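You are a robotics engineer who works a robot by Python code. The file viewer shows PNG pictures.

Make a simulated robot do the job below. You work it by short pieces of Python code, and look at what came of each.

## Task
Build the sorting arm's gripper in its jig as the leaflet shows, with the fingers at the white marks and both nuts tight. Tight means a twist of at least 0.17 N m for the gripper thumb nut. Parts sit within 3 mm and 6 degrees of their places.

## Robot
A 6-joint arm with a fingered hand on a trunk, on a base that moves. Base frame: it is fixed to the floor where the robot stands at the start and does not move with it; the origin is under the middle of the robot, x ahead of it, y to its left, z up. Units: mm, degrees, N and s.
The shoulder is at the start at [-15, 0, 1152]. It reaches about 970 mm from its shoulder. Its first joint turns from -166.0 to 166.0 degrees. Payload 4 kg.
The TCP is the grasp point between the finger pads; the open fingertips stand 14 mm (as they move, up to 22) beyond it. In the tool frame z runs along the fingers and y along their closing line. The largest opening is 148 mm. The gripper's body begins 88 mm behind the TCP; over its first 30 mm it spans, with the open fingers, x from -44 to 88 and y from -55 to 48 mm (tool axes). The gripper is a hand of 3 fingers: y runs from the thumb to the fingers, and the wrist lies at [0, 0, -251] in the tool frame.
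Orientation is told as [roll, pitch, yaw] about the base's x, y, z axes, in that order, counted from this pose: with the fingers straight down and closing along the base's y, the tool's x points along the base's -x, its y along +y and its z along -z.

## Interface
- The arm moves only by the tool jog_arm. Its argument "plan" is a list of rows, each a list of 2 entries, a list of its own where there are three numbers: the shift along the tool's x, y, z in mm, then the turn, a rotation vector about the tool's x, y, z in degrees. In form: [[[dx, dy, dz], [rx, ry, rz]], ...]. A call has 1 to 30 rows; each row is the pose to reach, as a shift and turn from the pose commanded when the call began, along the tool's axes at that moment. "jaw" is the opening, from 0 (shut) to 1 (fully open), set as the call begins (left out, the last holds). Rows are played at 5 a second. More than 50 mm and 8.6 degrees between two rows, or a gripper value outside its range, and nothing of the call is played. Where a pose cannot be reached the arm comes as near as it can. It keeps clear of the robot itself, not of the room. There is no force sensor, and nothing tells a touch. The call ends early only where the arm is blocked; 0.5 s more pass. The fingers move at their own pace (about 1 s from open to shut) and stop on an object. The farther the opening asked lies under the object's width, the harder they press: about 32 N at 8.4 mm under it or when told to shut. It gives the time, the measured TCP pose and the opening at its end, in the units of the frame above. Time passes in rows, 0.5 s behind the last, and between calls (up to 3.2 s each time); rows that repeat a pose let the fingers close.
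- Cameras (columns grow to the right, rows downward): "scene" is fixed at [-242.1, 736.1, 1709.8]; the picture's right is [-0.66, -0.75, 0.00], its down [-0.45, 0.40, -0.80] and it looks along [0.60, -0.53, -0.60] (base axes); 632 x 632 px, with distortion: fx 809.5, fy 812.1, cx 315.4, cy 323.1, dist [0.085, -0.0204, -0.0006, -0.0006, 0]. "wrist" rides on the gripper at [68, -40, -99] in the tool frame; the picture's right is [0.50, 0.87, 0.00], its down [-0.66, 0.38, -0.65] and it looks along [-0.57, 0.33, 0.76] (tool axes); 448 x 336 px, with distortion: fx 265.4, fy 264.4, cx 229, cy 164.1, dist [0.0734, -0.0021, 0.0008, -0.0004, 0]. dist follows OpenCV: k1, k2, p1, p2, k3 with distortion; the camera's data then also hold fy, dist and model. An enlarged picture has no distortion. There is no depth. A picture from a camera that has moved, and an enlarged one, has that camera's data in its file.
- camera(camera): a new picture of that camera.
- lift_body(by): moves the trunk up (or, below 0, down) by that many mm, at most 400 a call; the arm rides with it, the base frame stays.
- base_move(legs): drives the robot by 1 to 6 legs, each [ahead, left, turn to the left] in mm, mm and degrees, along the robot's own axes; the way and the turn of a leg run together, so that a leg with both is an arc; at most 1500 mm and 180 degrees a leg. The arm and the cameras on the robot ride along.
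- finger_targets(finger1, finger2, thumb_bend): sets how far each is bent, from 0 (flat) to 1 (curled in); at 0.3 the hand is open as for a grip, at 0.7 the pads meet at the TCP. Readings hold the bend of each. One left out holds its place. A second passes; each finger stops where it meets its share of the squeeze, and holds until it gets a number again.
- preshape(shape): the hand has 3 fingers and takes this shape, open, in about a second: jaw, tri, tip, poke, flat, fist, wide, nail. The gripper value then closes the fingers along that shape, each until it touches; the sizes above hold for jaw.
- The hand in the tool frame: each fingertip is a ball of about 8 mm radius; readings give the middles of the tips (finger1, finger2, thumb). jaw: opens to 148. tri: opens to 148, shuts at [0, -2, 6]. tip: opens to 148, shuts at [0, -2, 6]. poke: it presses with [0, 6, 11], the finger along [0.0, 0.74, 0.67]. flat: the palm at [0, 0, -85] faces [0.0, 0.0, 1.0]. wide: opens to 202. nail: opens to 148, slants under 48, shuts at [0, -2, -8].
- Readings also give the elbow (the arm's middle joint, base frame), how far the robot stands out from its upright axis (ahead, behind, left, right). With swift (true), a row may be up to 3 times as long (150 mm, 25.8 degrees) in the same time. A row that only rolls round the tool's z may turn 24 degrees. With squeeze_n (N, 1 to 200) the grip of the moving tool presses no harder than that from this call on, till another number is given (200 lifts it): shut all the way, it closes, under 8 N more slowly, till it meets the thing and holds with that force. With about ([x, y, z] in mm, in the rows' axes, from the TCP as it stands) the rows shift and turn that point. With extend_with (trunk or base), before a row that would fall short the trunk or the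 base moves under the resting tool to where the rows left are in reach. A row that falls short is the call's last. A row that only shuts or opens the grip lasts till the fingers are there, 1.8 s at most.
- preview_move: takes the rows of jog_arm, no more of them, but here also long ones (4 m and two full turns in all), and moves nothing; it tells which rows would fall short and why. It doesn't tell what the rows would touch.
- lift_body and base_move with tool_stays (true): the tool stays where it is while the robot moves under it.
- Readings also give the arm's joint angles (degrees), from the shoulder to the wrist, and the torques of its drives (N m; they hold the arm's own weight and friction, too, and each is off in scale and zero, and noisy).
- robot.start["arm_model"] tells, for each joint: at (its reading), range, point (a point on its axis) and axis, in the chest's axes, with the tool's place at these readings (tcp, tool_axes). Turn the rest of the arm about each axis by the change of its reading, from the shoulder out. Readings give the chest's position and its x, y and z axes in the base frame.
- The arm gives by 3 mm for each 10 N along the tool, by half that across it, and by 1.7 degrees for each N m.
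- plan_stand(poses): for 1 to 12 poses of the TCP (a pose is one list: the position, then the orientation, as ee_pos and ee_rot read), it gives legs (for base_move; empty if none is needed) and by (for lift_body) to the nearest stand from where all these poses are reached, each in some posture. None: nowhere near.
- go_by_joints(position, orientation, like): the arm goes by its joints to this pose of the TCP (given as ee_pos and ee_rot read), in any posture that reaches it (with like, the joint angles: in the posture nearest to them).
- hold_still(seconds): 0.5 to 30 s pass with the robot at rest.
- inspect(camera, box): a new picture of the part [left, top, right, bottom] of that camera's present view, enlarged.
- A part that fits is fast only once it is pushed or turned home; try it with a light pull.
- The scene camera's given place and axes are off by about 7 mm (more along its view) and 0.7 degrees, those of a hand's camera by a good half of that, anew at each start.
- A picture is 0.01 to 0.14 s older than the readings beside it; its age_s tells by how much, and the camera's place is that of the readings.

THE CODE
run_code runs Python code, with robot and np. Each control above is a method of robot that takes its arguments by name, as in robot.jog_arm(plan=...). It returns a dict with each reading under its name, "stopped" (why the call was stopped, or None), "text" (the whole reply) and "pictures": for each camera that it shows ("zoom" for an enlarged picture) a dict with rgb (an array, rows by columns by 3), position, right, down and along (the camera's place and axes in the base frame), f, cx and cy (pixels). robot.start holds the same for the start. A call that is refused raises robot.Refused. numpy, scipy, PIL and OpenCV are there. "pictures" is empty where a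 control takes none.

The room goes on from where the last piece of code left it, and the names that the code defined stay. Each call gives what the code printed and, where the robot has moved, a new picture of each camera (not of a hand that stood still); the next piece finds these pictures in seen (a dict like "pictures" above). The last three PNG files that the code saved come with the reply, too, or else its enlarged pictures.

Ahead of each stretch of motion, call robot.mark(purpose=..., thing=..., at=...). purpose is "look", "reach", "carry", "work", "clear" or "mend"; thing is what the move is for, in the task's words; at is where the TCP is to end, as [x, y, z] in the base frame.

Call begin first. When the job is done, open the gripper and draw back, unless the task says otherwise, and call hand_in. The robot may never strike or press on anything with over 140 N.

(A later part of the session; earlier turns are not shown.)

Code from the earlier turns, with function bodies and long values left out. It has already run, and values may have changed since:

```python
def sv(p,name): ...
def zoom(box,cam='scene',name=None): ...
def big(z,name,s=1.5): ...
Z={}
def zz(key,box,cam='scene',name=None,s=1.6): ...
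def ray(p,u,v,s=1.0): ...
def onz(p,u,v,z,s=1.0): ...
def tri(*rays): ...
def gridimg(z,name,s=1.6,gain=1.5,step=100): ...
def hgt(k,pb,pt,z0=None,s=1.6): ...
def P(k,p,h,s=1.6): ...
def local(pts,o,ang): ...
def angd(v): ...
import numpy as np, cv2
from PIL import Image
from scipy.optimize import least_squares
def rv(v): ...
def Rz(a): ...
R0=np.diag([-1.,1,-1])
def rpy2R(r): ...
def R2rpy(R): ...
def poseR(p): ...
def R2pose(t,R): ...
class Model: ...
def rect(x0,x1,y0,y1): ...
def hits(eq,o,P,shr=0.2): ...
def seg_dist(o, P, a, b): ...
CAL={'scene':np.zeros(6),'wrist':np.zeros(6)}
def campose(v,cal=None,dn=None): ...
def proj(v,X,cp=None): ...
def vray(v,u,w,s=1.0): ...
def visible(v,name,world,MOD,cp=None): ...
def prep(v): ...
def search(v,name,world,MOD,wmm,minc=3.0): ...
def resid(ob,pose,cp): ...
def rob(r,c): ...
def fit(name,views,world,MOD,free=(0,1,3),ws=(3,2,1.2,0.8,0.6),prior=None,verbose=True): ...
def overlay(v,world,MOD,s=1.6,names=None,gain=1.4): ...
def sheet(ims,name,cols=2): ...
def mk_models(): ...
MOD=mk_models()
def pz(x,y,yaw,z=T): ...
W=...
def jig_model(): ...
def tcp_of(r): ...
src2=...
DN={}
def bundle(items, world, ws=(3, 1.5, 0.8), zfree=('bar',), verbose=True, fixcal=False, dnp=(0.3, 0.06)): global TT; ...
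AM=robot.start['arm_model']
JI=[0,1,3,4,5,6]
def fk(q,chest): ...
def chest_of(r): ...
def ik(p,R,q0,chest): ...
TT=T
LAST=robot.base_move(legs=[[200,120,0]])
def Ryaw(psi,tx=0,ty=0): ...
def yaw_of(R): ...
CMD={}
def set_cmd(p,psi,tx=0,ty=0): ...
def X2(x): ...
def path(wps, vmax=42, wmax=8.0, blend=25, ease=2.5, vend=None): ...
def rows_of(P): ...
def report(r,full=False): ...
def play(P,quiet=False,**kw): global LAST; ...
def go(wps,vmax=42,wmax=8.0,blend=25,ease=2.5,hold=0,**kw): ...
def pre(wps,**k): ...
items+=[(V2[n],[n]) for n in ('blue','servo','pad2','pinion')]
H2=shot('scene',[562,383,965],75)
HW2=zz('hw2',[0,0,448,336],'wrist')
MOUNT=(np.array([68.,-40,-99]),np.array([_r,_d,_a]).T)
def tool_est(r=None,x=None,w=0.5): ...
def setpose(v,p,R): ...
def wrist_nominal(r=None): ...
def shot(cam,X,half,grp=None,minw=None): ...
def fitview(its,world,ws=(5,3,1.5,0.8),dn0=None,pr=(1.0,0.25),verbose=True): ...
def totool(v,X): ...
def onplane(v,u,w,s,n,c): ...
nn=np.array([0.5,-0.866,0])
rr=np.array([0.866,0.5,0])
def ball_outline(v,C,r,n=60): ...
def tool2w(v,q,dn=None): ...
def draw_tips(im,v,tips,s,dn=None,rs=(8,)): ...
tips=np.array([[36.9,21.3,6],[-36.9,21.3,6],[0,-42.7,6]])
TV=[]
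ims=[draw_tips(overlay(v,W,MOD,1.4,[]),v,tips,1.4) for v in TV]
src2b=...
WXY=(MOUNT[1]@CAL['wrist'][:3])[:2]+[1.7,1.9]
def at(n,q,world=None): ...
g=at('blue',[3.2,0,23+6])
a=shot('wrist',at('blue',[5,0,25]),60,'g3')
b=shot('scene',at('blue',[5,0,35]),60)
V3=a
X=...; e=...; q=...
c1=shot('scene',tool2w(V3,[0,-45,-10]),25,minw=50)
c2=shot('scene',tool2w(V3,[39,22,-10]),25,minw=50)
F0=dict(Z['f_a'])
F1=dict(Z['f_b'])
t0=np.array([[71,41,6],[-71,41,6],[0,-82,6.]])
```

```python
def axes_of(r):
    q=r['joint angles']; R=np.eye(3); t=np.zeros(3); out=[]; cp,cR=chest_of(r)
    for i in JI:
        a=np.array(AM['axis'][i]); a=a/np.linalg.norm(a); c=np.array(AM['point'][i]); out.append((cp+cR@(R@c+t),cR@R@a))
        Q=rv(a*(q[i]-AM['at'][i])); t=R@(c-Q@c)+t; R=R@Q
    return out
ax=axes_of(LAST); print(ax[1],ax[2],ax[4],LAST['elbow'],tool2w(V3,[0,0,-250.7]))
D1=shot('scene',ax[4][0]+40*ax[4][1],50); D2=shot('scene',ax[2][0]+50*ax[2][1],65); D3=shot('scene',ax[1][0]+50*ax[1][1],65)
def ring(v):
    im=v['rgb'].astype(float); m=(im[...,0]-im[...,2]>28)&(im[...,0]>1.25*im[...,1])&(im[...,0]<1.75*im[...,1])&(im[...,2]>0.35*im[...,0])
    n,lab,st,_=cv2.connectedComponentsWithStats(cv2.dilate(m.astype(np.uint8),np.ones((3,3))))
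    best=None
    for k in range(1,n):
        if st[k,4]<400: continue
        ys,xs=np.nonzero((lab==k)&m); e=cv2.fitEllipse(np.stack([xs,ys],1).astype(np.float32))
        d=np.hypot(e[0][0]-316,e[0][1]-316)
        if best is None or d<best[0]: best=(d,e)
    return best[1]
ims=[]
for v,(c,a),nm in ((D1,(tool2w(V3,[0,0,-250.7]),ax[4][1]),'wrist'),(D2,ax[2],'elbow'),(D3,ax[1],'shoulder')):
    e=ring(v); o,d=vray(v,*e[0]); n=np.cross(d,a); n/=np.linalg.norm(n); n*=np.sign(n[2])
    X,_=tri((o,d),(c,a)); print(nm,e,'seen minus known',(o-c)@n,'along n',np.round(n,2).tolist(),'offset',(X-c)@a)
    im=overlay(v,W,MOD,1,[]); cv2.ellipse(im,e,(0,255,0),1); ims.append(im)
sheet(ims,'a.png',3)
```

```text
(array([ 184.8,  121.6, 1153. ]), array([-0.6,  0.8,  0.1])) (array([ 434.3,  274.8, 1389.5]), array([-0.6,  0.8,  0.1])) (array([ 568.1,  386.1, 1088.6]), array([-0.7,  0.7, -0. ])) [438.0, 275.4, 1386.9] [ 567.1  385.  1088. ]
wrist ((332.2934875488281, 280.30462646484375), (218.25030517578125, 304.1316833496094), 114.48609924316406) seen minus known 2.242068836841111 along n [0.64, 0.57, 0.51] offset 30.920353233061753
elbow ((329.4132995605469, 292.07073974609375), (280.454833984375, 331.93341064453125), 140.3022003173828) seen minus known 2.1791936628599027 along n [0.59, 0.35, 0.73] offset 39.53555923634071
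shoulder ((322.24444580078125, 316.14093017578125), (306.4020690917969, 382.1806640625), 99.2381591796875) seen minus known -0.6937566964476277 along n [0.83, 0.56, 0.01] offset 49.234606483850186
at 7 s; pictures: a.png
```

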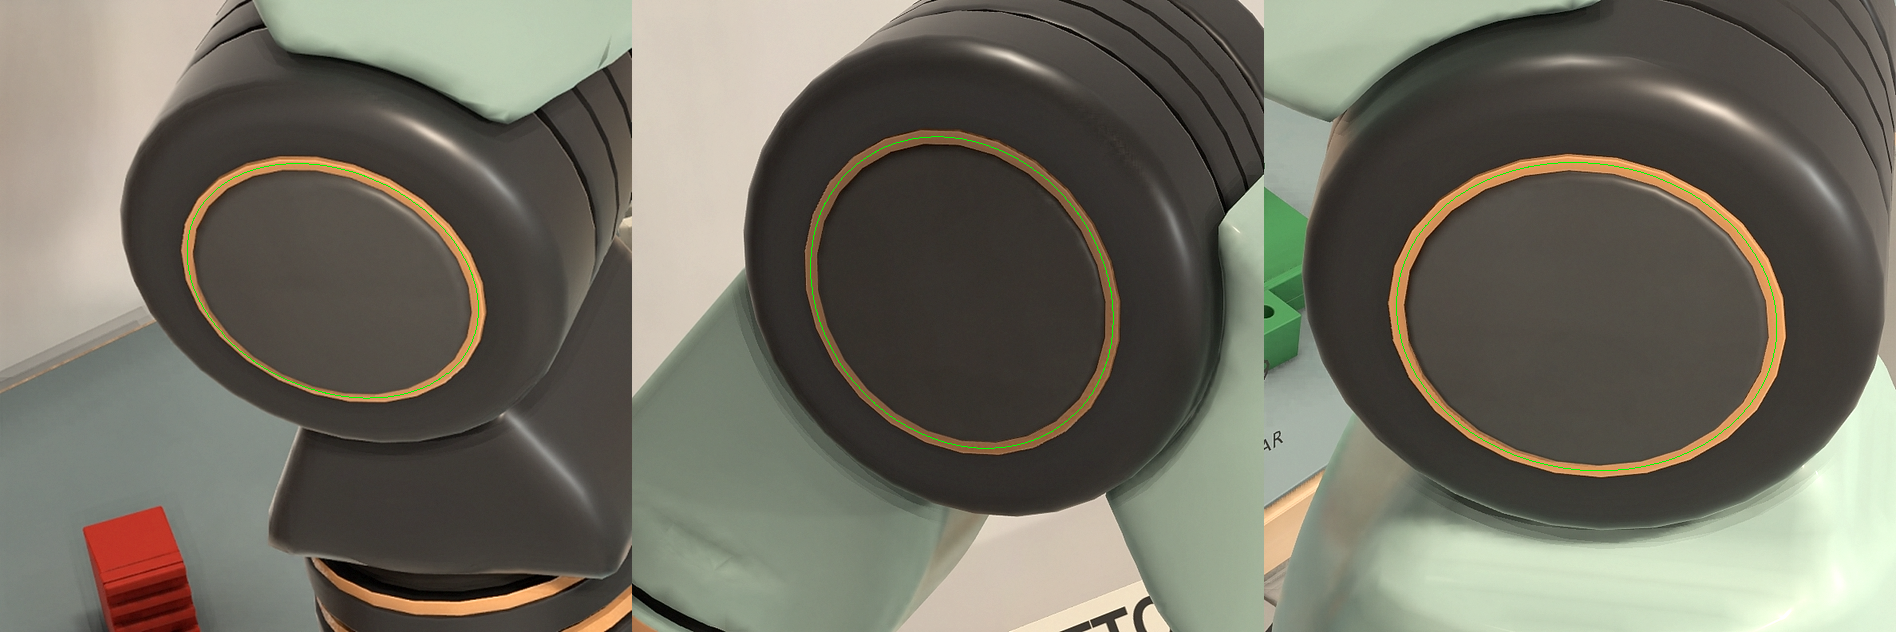

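```python
WXY=MOUNT[1]@CAL['wrist'][:3]+[0,0,4.7]; WXYS=np.array([0.6,0.6,0.5]); print(WXY)
src2b=src2.replace("x[6:9]/2.5,x[9:12]/0.3]","x[6:9]/8,x[9:12]/0.3,((MOUNT[1]@x[6:9])-WXY)/WXYS]").replace("DN={}\n","").replace("x[:3]/[4,4,7]","x[:3]/[7,7,10]")
exec(src2b)
bundle(items,W,ws=(1.0,0.8),zfree=('bar','nut1','nut2'),dnp=(0.4,0.08))
g=at('blue',[3.2,0,23+6]); print(g)
go([[*g,W['blue'][3]-90]],vmax=10)
r=play([CMD['x']],jaw=0,squeeze_n=15)
a=shot('wrist',at('blue',[5,0,25]),60,'g4'); b=shot('scene',at('blue',[5,0,35]),60)
fitview([(a,['blue'])],W,ws=(3,1.5,0.8))
sheet([draw_tips(overlay(a,W,MOD,1.9,['blue']),a,a['tips'],1.9),draw_tips(overlay(b,W,MOD,1.2,['blue']),b,b['tips'],1.2,DN['g4'])],'a.png')
```

```text
[-1.2  1.8  7.8]
scene [-4.37 -2.5   1.39 -0.19  0.34  0.07] [1.81 1.14 1.08 0.04 0.08 0.04]
wrist [ 0.75 -3.45  7.29  0.07 -0.07 -0.2 ] [0.58 0.54 0.53 0.06 0.07 0.08]
T 802.35 0.6
bar [ 495.55 -269.63  813.21  -44.72] [0.92 0.7 ]
blue [566.36 381.64 802.27  68.9 ] [0.66 0.63]
green [ 497.32 -104.74  802.31   85.22] [0.73 0.65]
jig [532.3  134.15 809.81 -89.15] [0.64 0.62]
nut1 [452.96  11.89 804.02  -0.  ] [0.66 0.64]
nut2 [473.32 337.16 803.92  -0.  ] [0.66 0.65]
pad1 [466.73 409.59 802.25 -51.27] [0.69 0.67]
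pad2 [818.37 351.84 802.38 164.29] [0.71 0.7 ]
pinion [861.05 192.8  802.34  -2.66] [0.75 0.73]
rack1 [495.03 254.18 802.27 162.21] [0.64 0.63]
rack2 [718.43 187.12 802.33   3.4 ] [0.67 0.64]
servo [565.31 267.82 802.65 171.29] [0.64 0.63]
g0 [1.24 0.47 0.02 0.03 0.04 0.06]
g1 [-0.24  0.24 -0.15  0.05  0.02  0.05]
g2 [-0.18 -0.42 -0.25 -0.08  0.   -0.05]
g3 [ 0.1   0.05  0.4  -0.01 -0.01 -0.02]
mad [('s', 'servo', 0.28), ('s', 'jig', 0.21), ('g0', 'servo', 0.33), ('g0', 'jig', 0.26), ('g1', 'blue', 0.23), ('g1', 'jig', 0.26), ('g3', 'blue', 0.2)]
[567.5 384.6 831.3]
t 7.7 stopped None cmd [567.51 384.62 831.27 -21.1    0.     0.  ] dpos [ 0.29 -0.12 -0.37] drot [-0.09  0.04 -0.1 ]
   gap 69.4 jaw bend [0.51, 0.51, 0.51] tips [[37.0, 20.4, 6.1], [-37.0, 20.3, 5.9], [0.3, -42.9, 5.5]] q [-34.1, 41.0, 0.0, 111.1, -8.4, 23.4, -27.0] tq [-0.88, -17.09, -0.28, -4.47, -0.02, -0.01, -0.01]
t 9.4 stopped None cmd [567.51 384.62 831.27 -21.1    0.     0.  ] dpos [ 0.39 -0.12 -0.37] drot [-0.09  0.04 -0.1 ]
   gap 42.4 jaw bend [0.6, 0.6, 0.58] tips [[23.8, 14.2, 5.1], [-22.1, 12.9, 6.1], [0.6, -29.8, 6.0]] q [-34.1, 41.0, 0.0, 111.1, -8.4, 23.4, -27.0] tq [-1.08, -17.28, 0.09, -3.98, 0.07, -0.02, 0.0]
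view offset [0.76, -0.39, 1.0, -0.06, -0.05, 0.22] [('blue', 643, 0.17)]
at 9 s; pictures: scene, wrist, a.png
```

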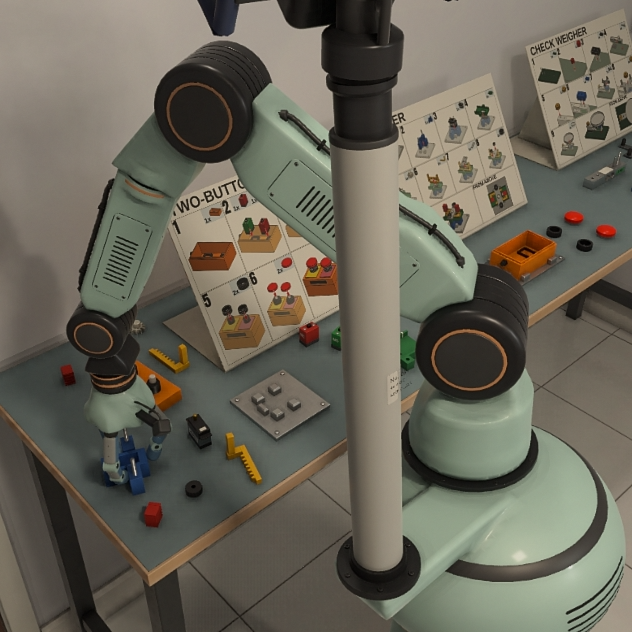

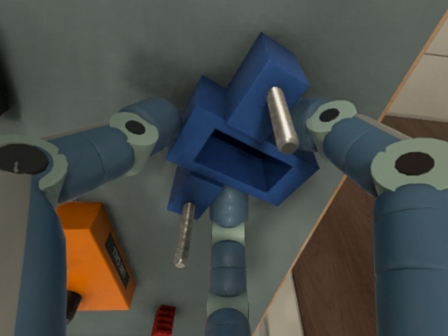

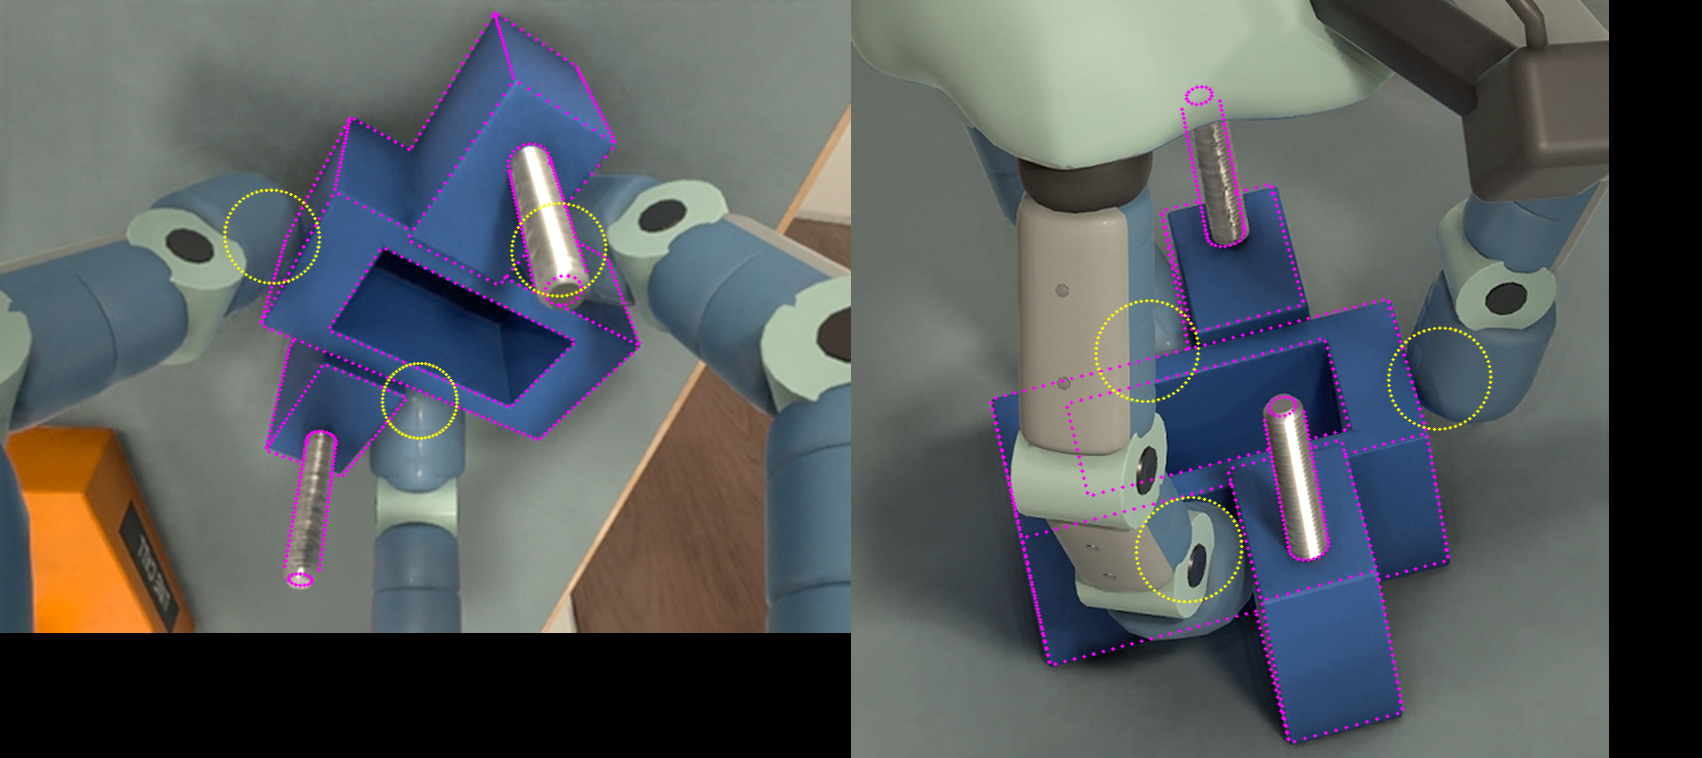

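```python
V4=a; S4=b
def show(nm,q,f):
    r_={'t':np.array([0,-1.,0]),'1':np.array([.866,.5,0]),'2':np.array([-.866,.5,0])}[f]
    print(nm,'r',round(q@r_,1),'z',round(q[2],1),'lat',round(np.cross(r_,q)[2],1))
for nm,f,px,pw in [('thumb dip','t',(1507-851,298),(190,246)),('f1 dip','1',(1196-851,565),(662,215)),('f1 pip','1',(1146-851,470),(848,335))]:
    X,e=tri(vray(S4,*px,1.2),vray(V4,*pw,1.9)); show(nm+str(np.round(e,1)),totool(V4,X),f)
HW2['dn']=DN['g2']
for nm,f,px,pw in [('thumb dip','t',(887,557),(260,288)),('f1 dip','1',(473,889),(909,252)),('f1 pip','1',(425,750),(1112,398))]:
    X,e=tri(vray(H2,*px,1.6),vray(HW2,*pw,2.5)); show('r42 '+nm,totool(HW2,X),f)
H2['dn']=None; h=dict(H2); 
show('r42 thumb pip',onplane({**H2,'dn':np.zeros(6)},962,387,1.6,np.array([1.,0,0]),11),'t')
w=dict(seen['wrist']); w['cam']='wrist'; setpose(w,*tool_est()); w['dn']=DN['g4']
show('r30 thumb pip',onplane(w,24,158,1,np.array([1.,0,0]),11),'t'); show('r27 f1 pip',onplane(w,415,163,1,nn,10),'1')
n2=np.array([0.5,0.866,0]); F0['dn']=np.zeros(6)
for nm,px in [('open f2 dip',(240,610)),('open f2 pip',(391,367))]: show(nm,onplane(F0,*px,1.6,n2,9.7),'2')
show('open f2 base',onplane(F0,705,50,1.6,n2,0),'2'); show('open f2 end',onplane(F0,180,730,1.6,n2,0),'2')
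```

```text
thumb dip[0.4 0.4] r 41.3 z -15.0 lat 7.8
f1 dip[0.1 0.1] r 44.3 z -11.1 lat -9.1
f1 pip[0.2 0.2] r 54.0 z -42.5 lat -9.4
r42 thumb dip r 50.2 z -18.2 lat 9.4
r42 f1 dip r 55.2 z -13.1 lat -9.5
r42 f1 pip r 60.7 z -45.7 lat -9.7
r42 thumb pip r 65.1 z -48.7 lat 11.0
r30 thumb pip r 57.8 z -45.0 lat 11.0
r27 f1 pip r 54.9 z -43.5 lat -10.0
open f2 dip r 79.1 z -18.1 lat -9.7
open f2 pip r 67.7 z -49.5 lat -9.7
open f2 base r 42.1 z -85.9 lat -0.0
open f2 end r 84.0 z 3.1 lat -0.0
at 9 s; pictures: none, as the robot has not moved
```

```python
src5=r'''
FD=[np.array([.866,.5,0]),np.array([-.866,.5,0]),np.array([0,-1.,0])]
FT={'f':([8,27.7,42.6,82],[28,44.3,55.2,79.1],[-6,-10.5,-13.1,-18.1],[44,54.3,60.7,67.7],[-35,-42.5,-45.7,-49.5]),
    't':([8,29.8,42.9,82],[25,41.3,50.2,76],[-11,-15,-18.2,-18],[48,57.8,65.1,75],[-38,-45,-48.7,-51])}
def chain(i,r,zt=6):
    t=FT['t' if i==2 else 'f']; d=FD[i]; z=np.array([0,0,1.]); g=[np.interp(r,t[0],a) for a in t[1:]]
    return [d*r+z*zt,d*g[0]+z*g[1],d*g[2]+z*g[3],d*40-87*z]
def caps_of(p,R,tips):
    out=[]
    for i in range(3):
        c=chain(i,tips[i]@FD[i],tips[i][2]); c[0]=c[0]+FD[i]*2.0-[0,0,1]
        for a,b in zip(c[:-1],c[1:]): out.append((p+R@a,p+R@b,12.0))
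    return out
def body_caps(p,R): return [(p+R@[0,0,-120.],p+R@[0,0,-135.],48),(p+R@[0,0,-140.],p+R@[0,0,-260.],40),(p+R@[40,-23,-105.],p+R@[76,-44,-108.],19)]+[(p+R@(d*35+[0,0,-100.]),p+R@(d*25+[0,0,-125.]),18) for d in FD]
_shot=shot
def shot(cam,X,half,grp=None,minw=None):
    z=_shot(cam,X,half,grp,minw)
    if cam=='scene': z['caps']=z['caps']+body_caps(z['tcp'],z['Rt'])
    return z
def M4(p,R): M=np.eye(4); M[:3,:3]=R; M[:3,3]=p; return M
def P4(pose): return M4(pose[:3],poseR(pose))
def toolM(v): dn=v.get('dn',np.zeros(6)); return M4(v['tcp']+dn[:3],rv(dn[3:])@v['Rt'])
def cmdM(x=None): return M4(*X2(CMD['x'] if x is None else x))
def M2pose(M): return R2pose(M[:3,3],M[:3,:3])
def M2cmd(M,near=None):
    x=R2pose(M[:3,3],M[:3,:3]@R0); near=CMD['x'][3] if near is None else near
    x[3]+=360*np.round((near-x[3])/360); return x
def correct(cur,goal,near=None):
    # command that brings the held part from the pose cur to the pose goal
    return M2cmd(P4(goal)@np.linalg.inv(P4(cur))@cmdM(),near)
def rel(a,b): return M2pose(np.linalg.inv(P4(b))@P4(a))
def comp(b,q): return M2pose(P4(b)@P4(np.array(list(q)+[0]*(6-len(q)),float)))
def pr(*a):
    print(*[np.round(x,2).tolist() if isinstance(x,np.ndarray) else x for x in a])
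'''
exec(src5)
W0={k:v.copy() for k,v in W.items()}   # calibration world (as first found)
Wc={k:v.copy() for k,v in W.items()}   # present world
for v,_ in items: v['present']=list(W0)
G=np.linalg.inv(toolM(V4))@P4(Wc['blue']); pr(M2pose(G@M4([0,0,0],np.eye(3))))
goal=comp(Wc['jig'],[0,0,19,0]); x=M2cmd(P4(goal)@np.linalg.inv(G),-180); x[4:]=0; pr(x)
c=CMD['x']
wp=[[c[0],c[1],895,c[3]],[x[0],x[1],895,x[3]],x]
pre(wp)
robot.mark(purpose='carry',thing='blue holder of the gripper',at=[x[0],x[1],x[2]-17])
go(wp,blend=14)
```

```text
[1.09, -3.07, 29.82, -166.44, 141.49, -111.09]
[531.3, 131.02, 858.62, -178.98, 0.0, 0.0]
24 rows; every row is in reach
fingertips at the last pose, as now bent (base frame): [[555.0, 118.0, 855.0], [509.0, 118.0, 854.0], [530.0, 161.0, 854.0]]
t 14.7 stopped None cmd [ 531.3   131.02  858.62 -178.98    0.      0.  ] dpos [0.9  0.58 0.38] drot [-0.    0.2  -0.12]
   gap 0.1 jaw bend [0.69, 0.69, 0.7] tips [[7.7, 3.6, 6.9], [-7.6, 5.2, 6.6], [-0.4, -7.1, 6.8]] q [-1.4, 28.2, 0.0, 134.4, -0.8, 11.8, 91.5] tq [-0.25, -14.02, -0.09, -2.48, -0.02, -0.05, 0.03]
at 15 s; pictures: scene, wrist
```

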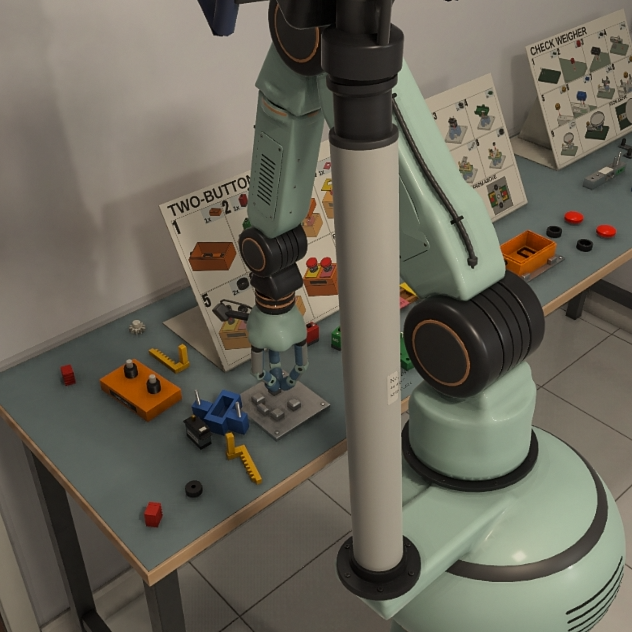

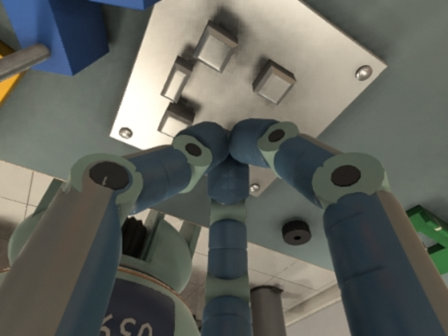

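```python
a=shot('scene',[565,225,825],75); b=shot('scene',[532,131,875],45)
sheet([overlay(a,Wc,MOD,1.6,['servo','rack1','jig'])],'a.png')
sheet([draw_tips(overlay(b,Wc,MOD,1.6,['jig']),b,b['tips'],1.6)],'b.png')
c=shot('wrist',tool2w(b,[0,0,0]),35,'g5'); sheet([draw_tips(overlay(c,Wc,MOD,2.2,['jig']),c,c['tips'],2.2)],'c.png'); SA=a
```

```text
at 15 s; pictures: a.png, b.png, c.png
```

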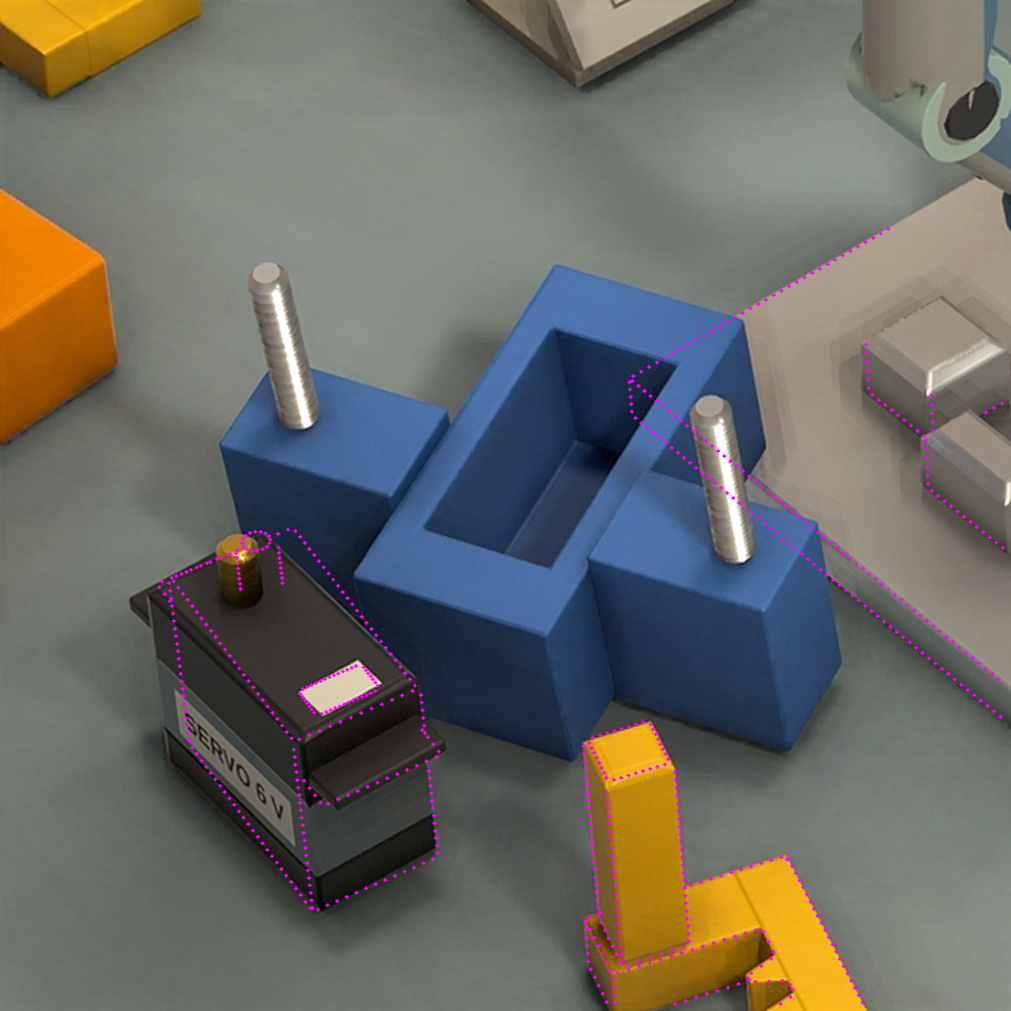

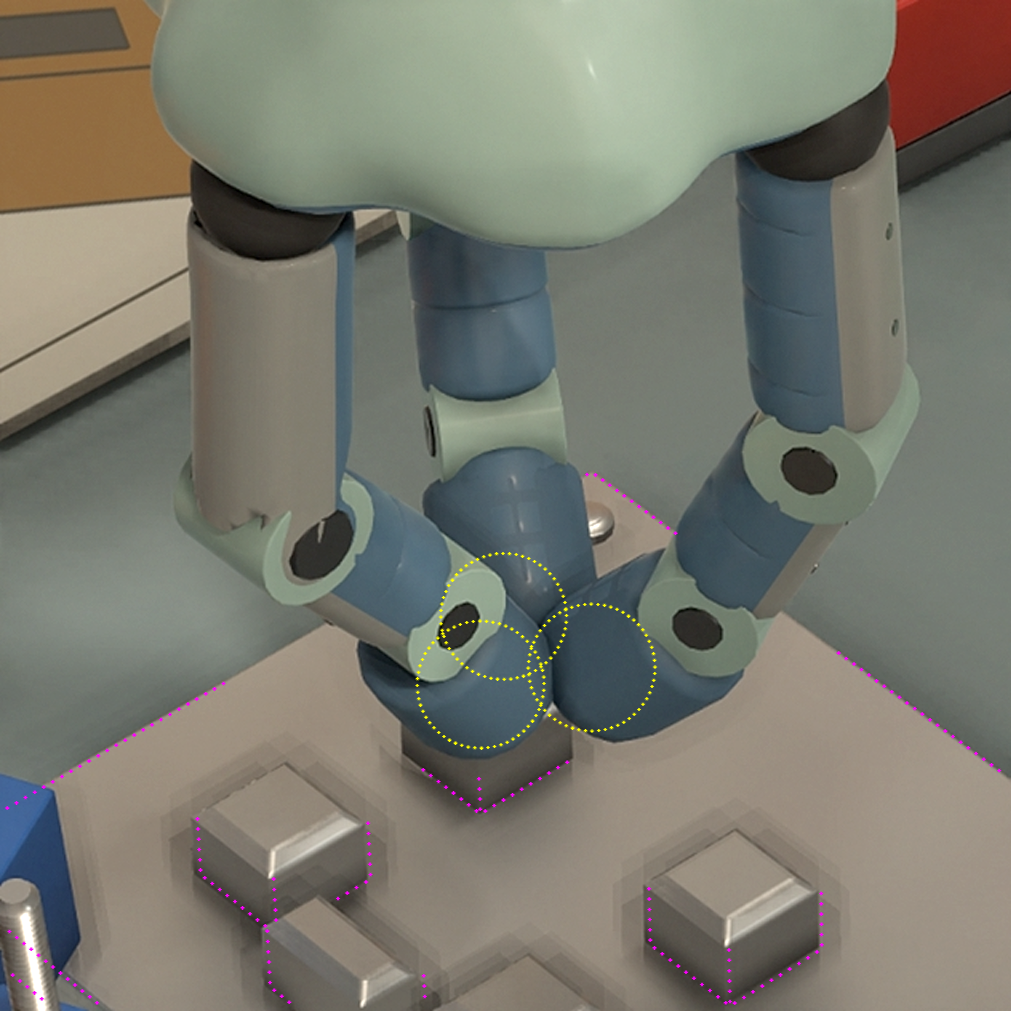

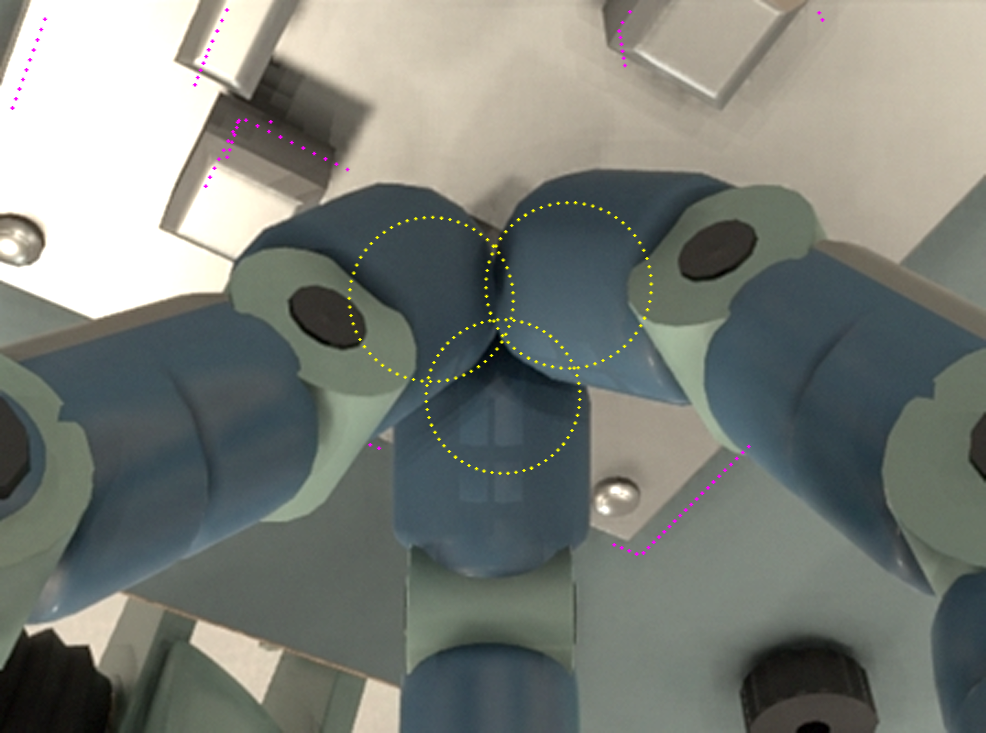

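```python
V5=[shot('wrist',at('jig',q),h,'g5') for q,h in (([0,25,5],38),([45,40,0],35),([-35,30,0],35),([-35,-45,0],30))]
V5n=shot('wrist',at('nut1',[0,0,6]),22,'g5')
W5={k:W0[k] for k in ('jig','nut1')}
fitview([(v,['jig']) for v in V5]+[(V5n,['nut1'])],W5,ws=(7,5,3,1.5,0.8),pr=(4,0.4))
for v in V5+[V5n]: v['present']=['jig','nut1']
items+=[(v,['jig']) for v in V5]+[(V5n,['nut1'])]
WXYS=np.array([5,5,2.0])
bundle(items,W0,ws=(1.0,0.8),zfree=('bar','nut1','nut2'),dnp=(0.4,0.08)); pr('mount offset in tool',MOUNT[1]@CAL['wrist'][:3])
sheet([overlay(v,{k:W0[k] for k in ('jig','nut1')},MOD,1.3) for v in V5+[V5n]]+[draw_tips(overlay({**c,'dn':DN['g5']},W0,MOD,1.3,['jig']),{**c,'dn':DN['g5']},c['tips'],1.3)],'a.png',3)
```

```text
view offset [0.29, 0.31, -3.9, -2.04, 1.02, 0.19] [('jig', 150, 0.52), ('jig', 103, 0.32), ('jig', 156, 0.25), ('jig', 53, 0.18), ('nut1', 206, 0.25)]
scene [-6.7  -1.84  0.62 -0.19  0.4   0.11] [1.73 1.79 1.4  0.04 0.08 0.04]
wrist [ 1.71 -2.64  7.56  0.11 -0.09 -0.14] [0.31 1.25 1.43 0.06 0.07 0.07]
T 801.96 1.9
bar [ 495.52 -268.84  812.8   -44.78] [0.67 0.4 ]
blue [567.05 382.77 801.88  68.82] [0.34 0.28]
green [ 497.46 -103.83  801.92   85.16] [0.42 0.31]
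jig [532.72 135.16 809.39 -89.16] [0.25 0.24]
nut1 [453.23  12.92 803.57  -0.  ] [0.31 0.27]
nut2 [473.9  338.39 803.54  -0.  ] [0.32 0.3 ]
pad1 [467.39 410.87 801.85 -51.32] [0.37 0.32]
pad2 [819.16 352.64 801.98 164.22] [0.4  0.46]
pinion [861.6  193.49 801.95  -2.74] [0.45 0.51]
rack1 [495.54 255.33 801.88 162.14] [0.27 0.27]
rack2 [719.01 187.97 801.94   3.35] [0.33 0.35]
servo [565.85 268.79 802.31 171.16] [0.28 0.27]
g0 [ 1.01  0.41 -0.31  0.02  0.01  0.06]
g1 [-0.17  0.15 -0.3   0.02 -0.    0.05]
g2 [-0.14 -0.36 -0.55 -0.08  0.01 -0.05]
g3 [ 0.    0.13  0.13 -0.01 -0.01 -0.01]
g5 [ 0.04 -0.03  0.79 -0.04 -0.03 -0.01]
mad [('s', 'servo', 0.26), ('s', 'jig', 0.22), ('g0', 'servo', 0.32), ('g0', 'jig', 0.28), ('g1', 'blue', 0.22), ('g1', 'servo', 0.21), ('g1', 'jig', 0.29), ('g5', 'jig', 0.26), ('g5', 'jig', 0.26)]
mount offset in tool [-1.7, 2.96, 7.44]
at 15 s; pictures: a.png
```

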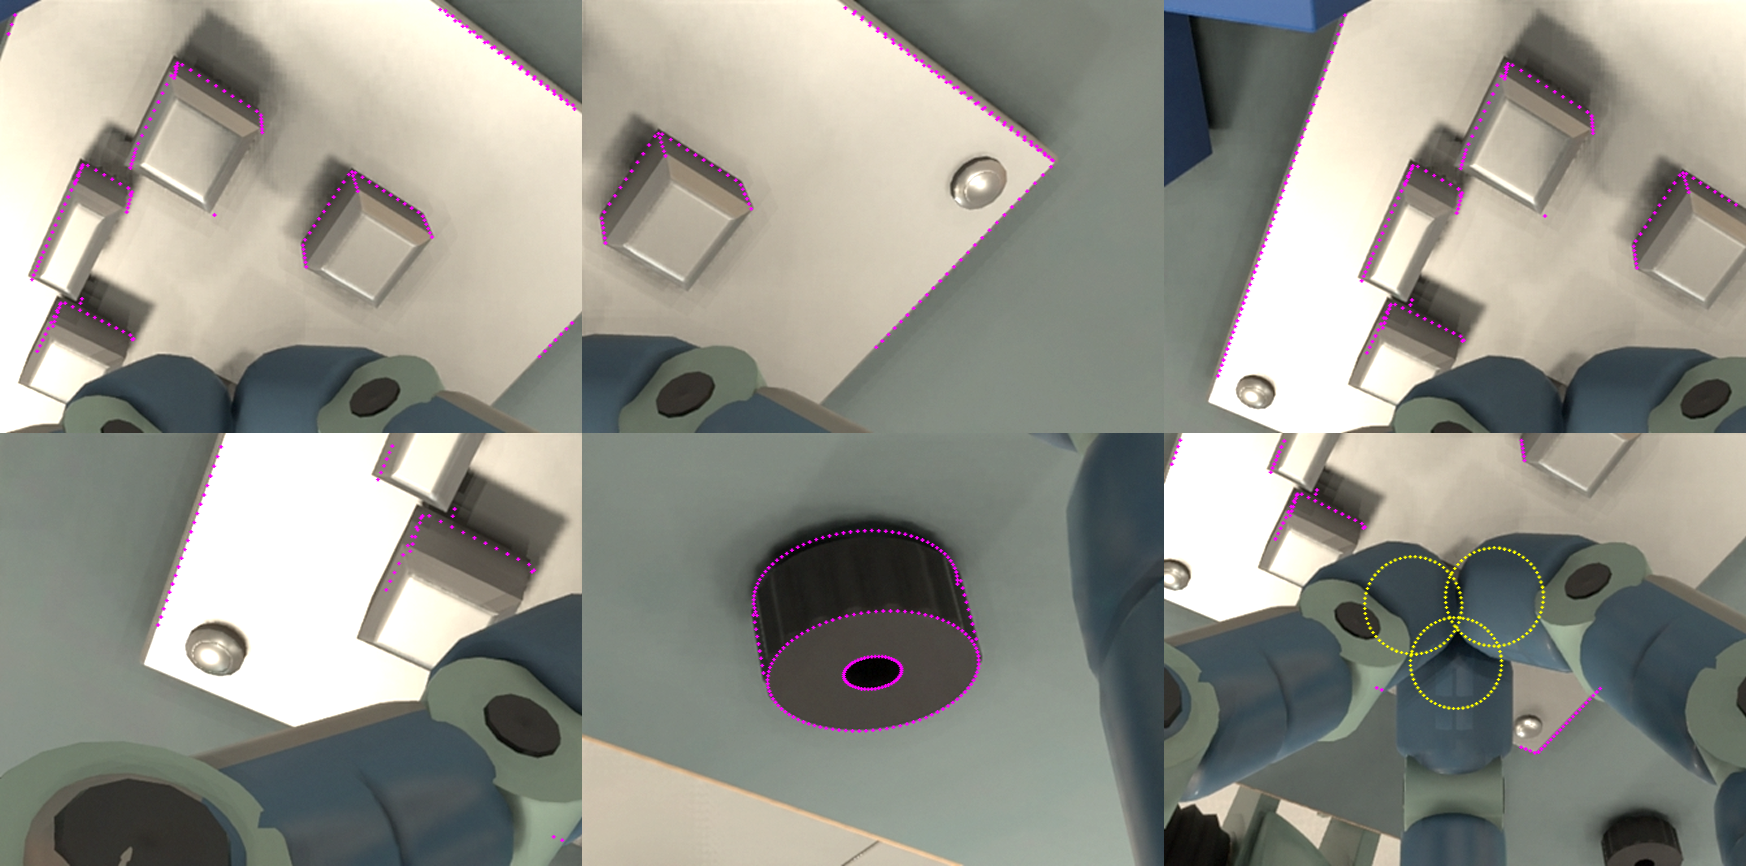

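```python
Wc={k:v.copy() for k,v in W0.items()}; TT0=TT
# holder from picked points
pts3=np.array([[0,36,63.3],[0,-36,63.3],[0,36,32.5],[0,-36,32.5],[41.3,15.7,29.2],[41.3,-15.7,29.2],[-22,15.7,29.2],[-22,-15.7,29.2],[-8.9,-44.7,0],[-22,-15.7,0],[8.9,-44.7,0]])
px=np.array([[266,273],[710,407],[299,415],[735,549],[556,264],[742,319],[354,575],[547,636],[790,752],[572,762],[843,663]])
f=lambda p:(proj(SA,pts3@poseR(p).T+p[:3])[0]-((px+.5)/1.6-.5)).ravel()
s=least_squares(f,[575,215,804,-38,0,0]); pr(s.x,np.abs(s.fun).max()); Wc['blue']=s.x
wb=shot('wrist',at('blue',[10,-20,25],Wc),45,'g5'); wb['dn']=DN['g5']; SA['caps']=[]
fit('blue',[SA,wb],Wc,MOD,free=range(6),ws=(2,1,0.6))
Wc['servo'][:2]+=[0,2.5]; Wc['servo'][3]+=5; fit('servo',[SA],Wc,MOD,ws=(2,1,0.6)); fit('rack1',[SA],Wc,MOD,ws=(1,0.6))
pr('corner heights',np.array([at('blue',q,Wc)[2]-TT for q in ([-22,15.7,0],[-22,-15.7,0],[41.3,15.7,0],[41.3,-15.7,0],[-8.9,44.7,0],[-8.9,-44.7,0])]))
from scipy.spatial import HalfspaceIntersection
def plan(world,c,half=90,hands=(),name='b.png',extra=()):
    S=900/(2*half); im=np.full((900,900,3),255,np.uint8)
    def px(X): return np.stack([450-(X[...,1]-c[1])*S,450-(X[...,0]-c[0])*S],-1)
    for n,p in world.items():
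        P,_=MOD[n].samples(np.array([0,0,1e3])); X=P@poseR(p).T+p[:3]
        for u,h in zip(px(X),X[:,2]-TT): cv2.circle(im,(int(u[0]),int(u[1])),1,(int(min(255,h*4)),60,int(max(0,255-h*4))),-1)
    for k,(x,rs) in enumerate(hands):
        p,R=X2(np.array(list(x)+[0]*(6-len(x)),float)); col=[(0,160,0),(220,140,0),(150,0,150)][k%3]
        for i in range(3):
            ch=[p+R@q for q in chain(i,rs[i])]
            for j,q in enumerate(ch[:2]): u=px(q); cv2.circle(im,(int(u[0]),int(u[1])),int((10 if j else 8)*S),col,1 if j else 2)
            u,w=px(ch[0]),px(ch[2]); cv2.line(im,(int(u[0]),int(u[1])),(int(w[0]),int(w[1])),col,1)
    Image.fromarray(im).save(name)
sheet([overlay(SA,Wc,MOD,1.3,['blue','servo']),overlay(wb,Wc,MOD,1.6,['blue'])],'a.png')
g=at('blue',[-3.2,0,20],Wc); plan(Wc,[560,215],90,[([*g,Wc['blue'][3]+90],[27.4,27.4,52.5])])
```

```text
[558.04, 226.36, 808.14, -64.96, -7.11, -3.02] 1.6823487700055466
blue [558.53, 226.15, 807.9, -65.24, -7.46, -3.48] n 713 mad 0.109
servo [566.69, 271.44, 802.31, 177.76, 0.0, 0.0] n 270 mad 0.146
rack1 [495.55, 255.38, 801.88, 162.2, 0.0, 0.0] n 202 mad 0.065
corner heights [2.79, 2.77, 11.86, 11.84, 4.68, 4.63]
at 15 s; pictures: a.png, b.png
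```

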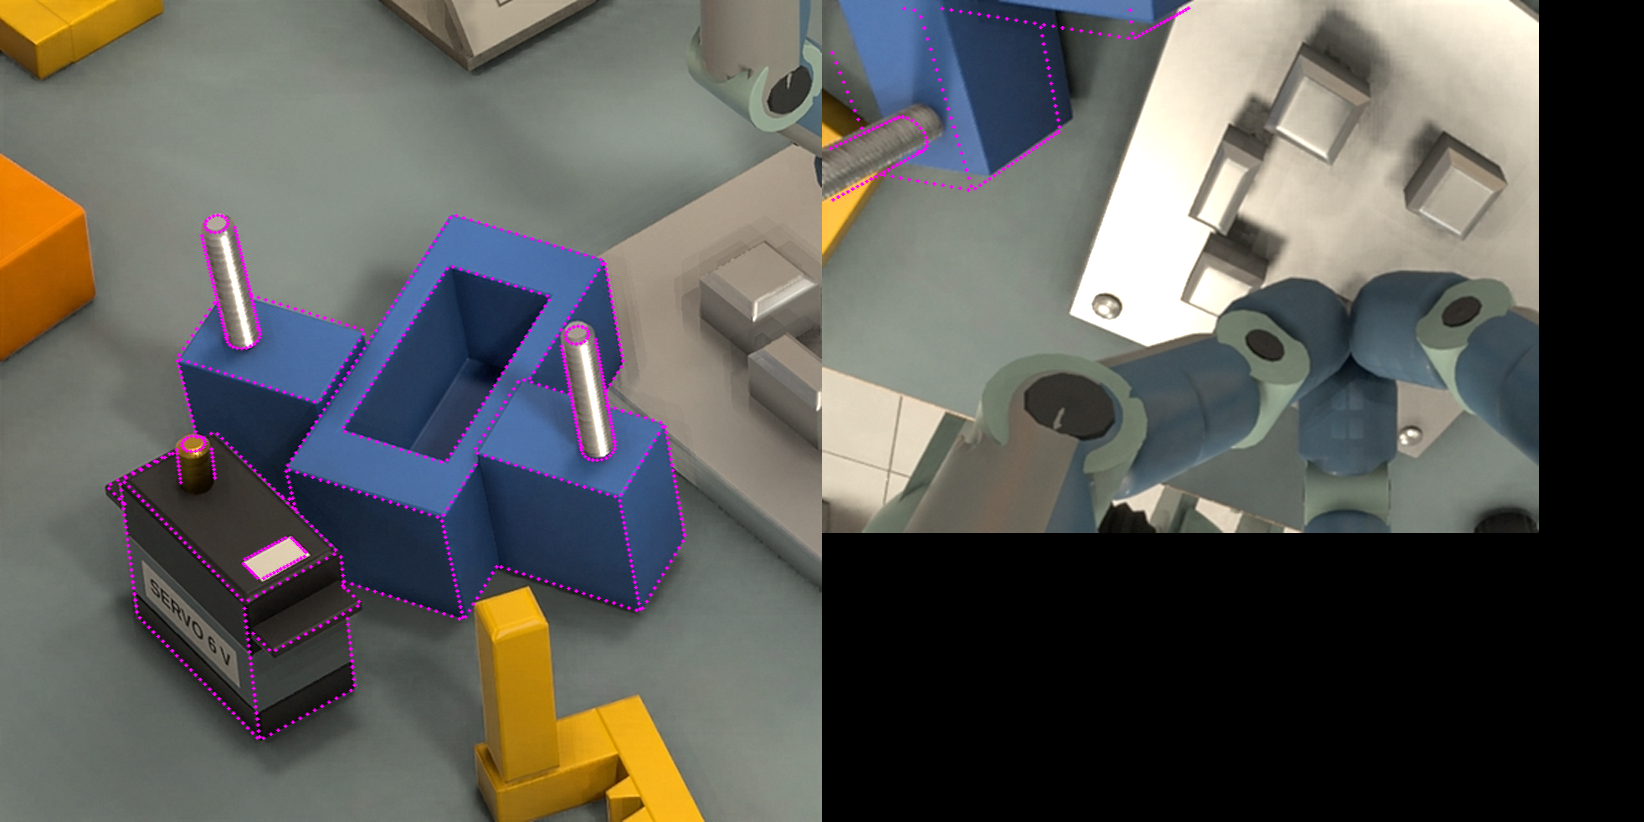

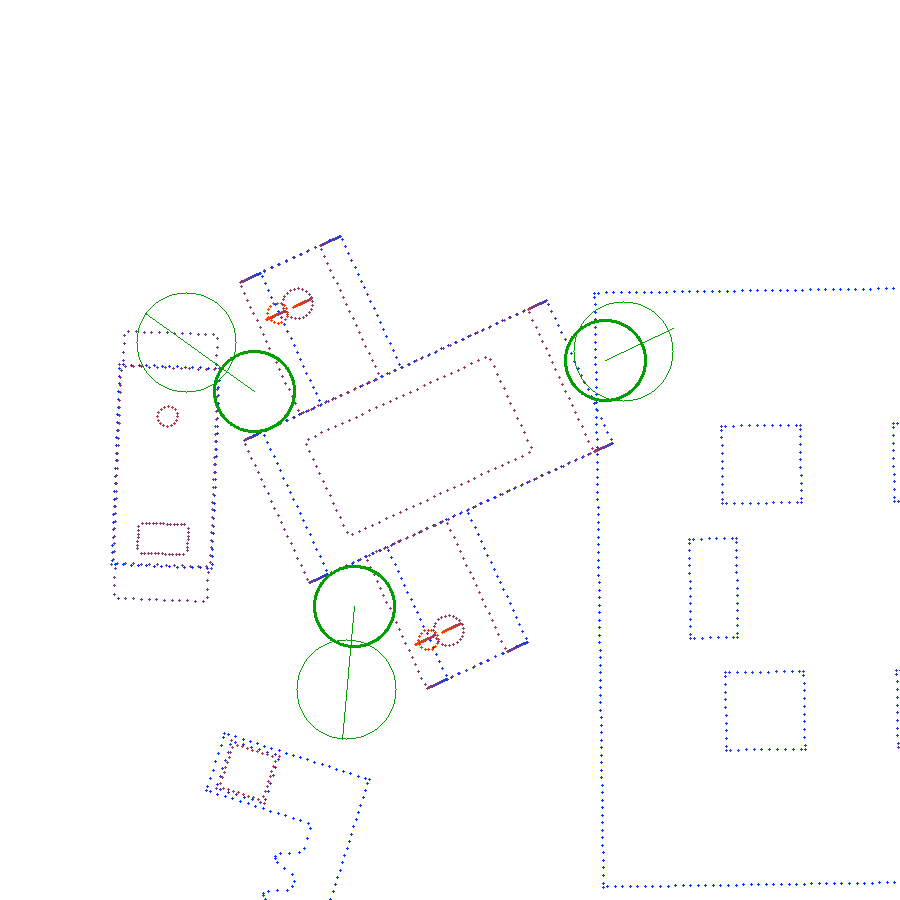

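```python
o=campose(SA)[0]; d=Wc['blue'][:3]-o; Wc['blue'][:3]+=d*(-2.8/d[2])
wb2=shot('wrist',at('blue',[30,-10,15],Wc),40,'g5'); wb2['dn']=DN['g5']
fit('blue',[SA,wb,wb2],Wc,MOD,free=range(6),ws=(1.5,1,0.6))
pr('corner heights',np.array([at('blue',q,Wc)[2]-TT for q in ([-22,15.7,0],[-22,-15.7,0],[41.3,15.7,0],[41.3,-15.7,0])]))
src6=r'''
def hand_pts(x,rs,zt=6):
    p,R=X2(np.array(list(x)+[0]*(6-len(x)),float)); out=[]
    for i in range(3):
        ch=chain(i,rs[i],zt); P=[];Rr=[]
        for j,(a,b) in enumerate(zip(ch[:-1],ch[1:])):
            for t in np.linspace(0,1,12): P.append(p+R@(a+(b-a)*t)); Rr.append(8+2.3*min(1,t*1.5) if j==0 else 10.3)
        out.append((np.array(P),np.array(Rr)))
    return out
from scipy.optimize import nnls
def hull_dist(eq,P):
    d=(P@eq[:,:3].T+eq[:,3]).max(1); out=d.copy()
    for i in np.nonzero((d>0)&(d<22))[0]:
        q=P[i].copy(); corr=np.zeros((len(eq),3))
        for it in range(12):
            for k,e in enumerate(eq):
                y=q+corr[k]; s=max(0,y@e[:3]+e[3]); q2=y-s*e[:3]; corr[k]=y-q2; q=q2
        out[i]=max(d[i],np.linalg.norm(P[i]-q))
    return out
def clear(x,rs,world,lim=8,zt=6):
    res=[]
    for i,(P,Rr) in enumerate(hand_pts(x,rs,zt)):
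        o={'table':(P[:,2]-Rr).min()-TT}
        for n,p in world.items():
            if np.linalg.norm(p[:2]-np.array(x[:2]))>170: continue
            L=(P-p[:3])@poseR(p); o[n]=min((hull_dist(eq,L)-Rr).min() for eq in MOD[n].hulls)
        res.append((['f1','f2','th'][i],{k:round(float(v),1) for k,v in o.items() if v<lim}))
    return res
def bend(r): return float(0.3+(82.3-r)/185.7)
def fingers(rs):
    global LAST
    kw={k:round(bend(r),4) for k,r in zip(('finger1','finger2','thumb_bend'),rs) if r is not None}
    LAST=robot.finger_targets(**kw); report(LAST); tips_r(); return LAST
def tips_r(): t=np.array(LAST['fingertips']); pr('   r',np.array([t[i]@FD[i] for i in range(3)]),'z',t[:,2])
def grasp_cmd(pose,q,psi,near=None,tilt=(0,0)):
    # TCP at q in the part's frame, hand's yaw psi in the part's frame
    return M2cmd(P4(pose)@M4(np.array(q,float),Ryaw(psi,*tilt)),near)
def qchk(X,q0=None):
    q=np.array(LAST['joint angles'] if q0 is None else q0,float); ch=chest_of(LAST); out=[]
    for x in X:
        q,e=ik(*X2(np.array(list(x)+[0]*(6-len(x)),float)),q,ch); out.append(np.r_[q[JI],e])
    return np.array(out)
'''
exec(src6)
gx=grasp_cmd(Wc['blue'],[0,-14,19+6],-60); pr(gx)
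for rs in ([76,31,31],[66.7,19.5,19.5]): print(clear(gx,rs,Wc))
print(qchk([gx]))
plan(Wc,[550,215],90,[(gx,[76,31,31]),(gx,[66.7,19.5,19.5])])
sheet([overlay(wb,Wc,MOD,1.6,['blue']),overlay(wb2,Wc,MOD,1.6,['blue'])],'a.png')
```

```text
blue [560.91, 224.65, 805.14, -65.23, -7.37, -3.17] n 951 mad 0.136
corner heights [0.05, 0.16, 8.88, 8.99]
[546.81, 221.99, 829.94, -125.23, -7.37, -3.17]
[('f1', {'blue': 6.0}), ('f2', {'blue': 5.8}), ('th', {'blue': 6.6, 'rack1': -3.6})]
[('f1', {'blue': -0.2}), ('f2', {'blue': -0.0}), ('th', {'blue': -0.0, 'rack1': 0.8})]
[[-20.3  35.4 128.9 -45.9  14.  100.6   0. ]]
at 15 s; pictures: b.png, a.png
```

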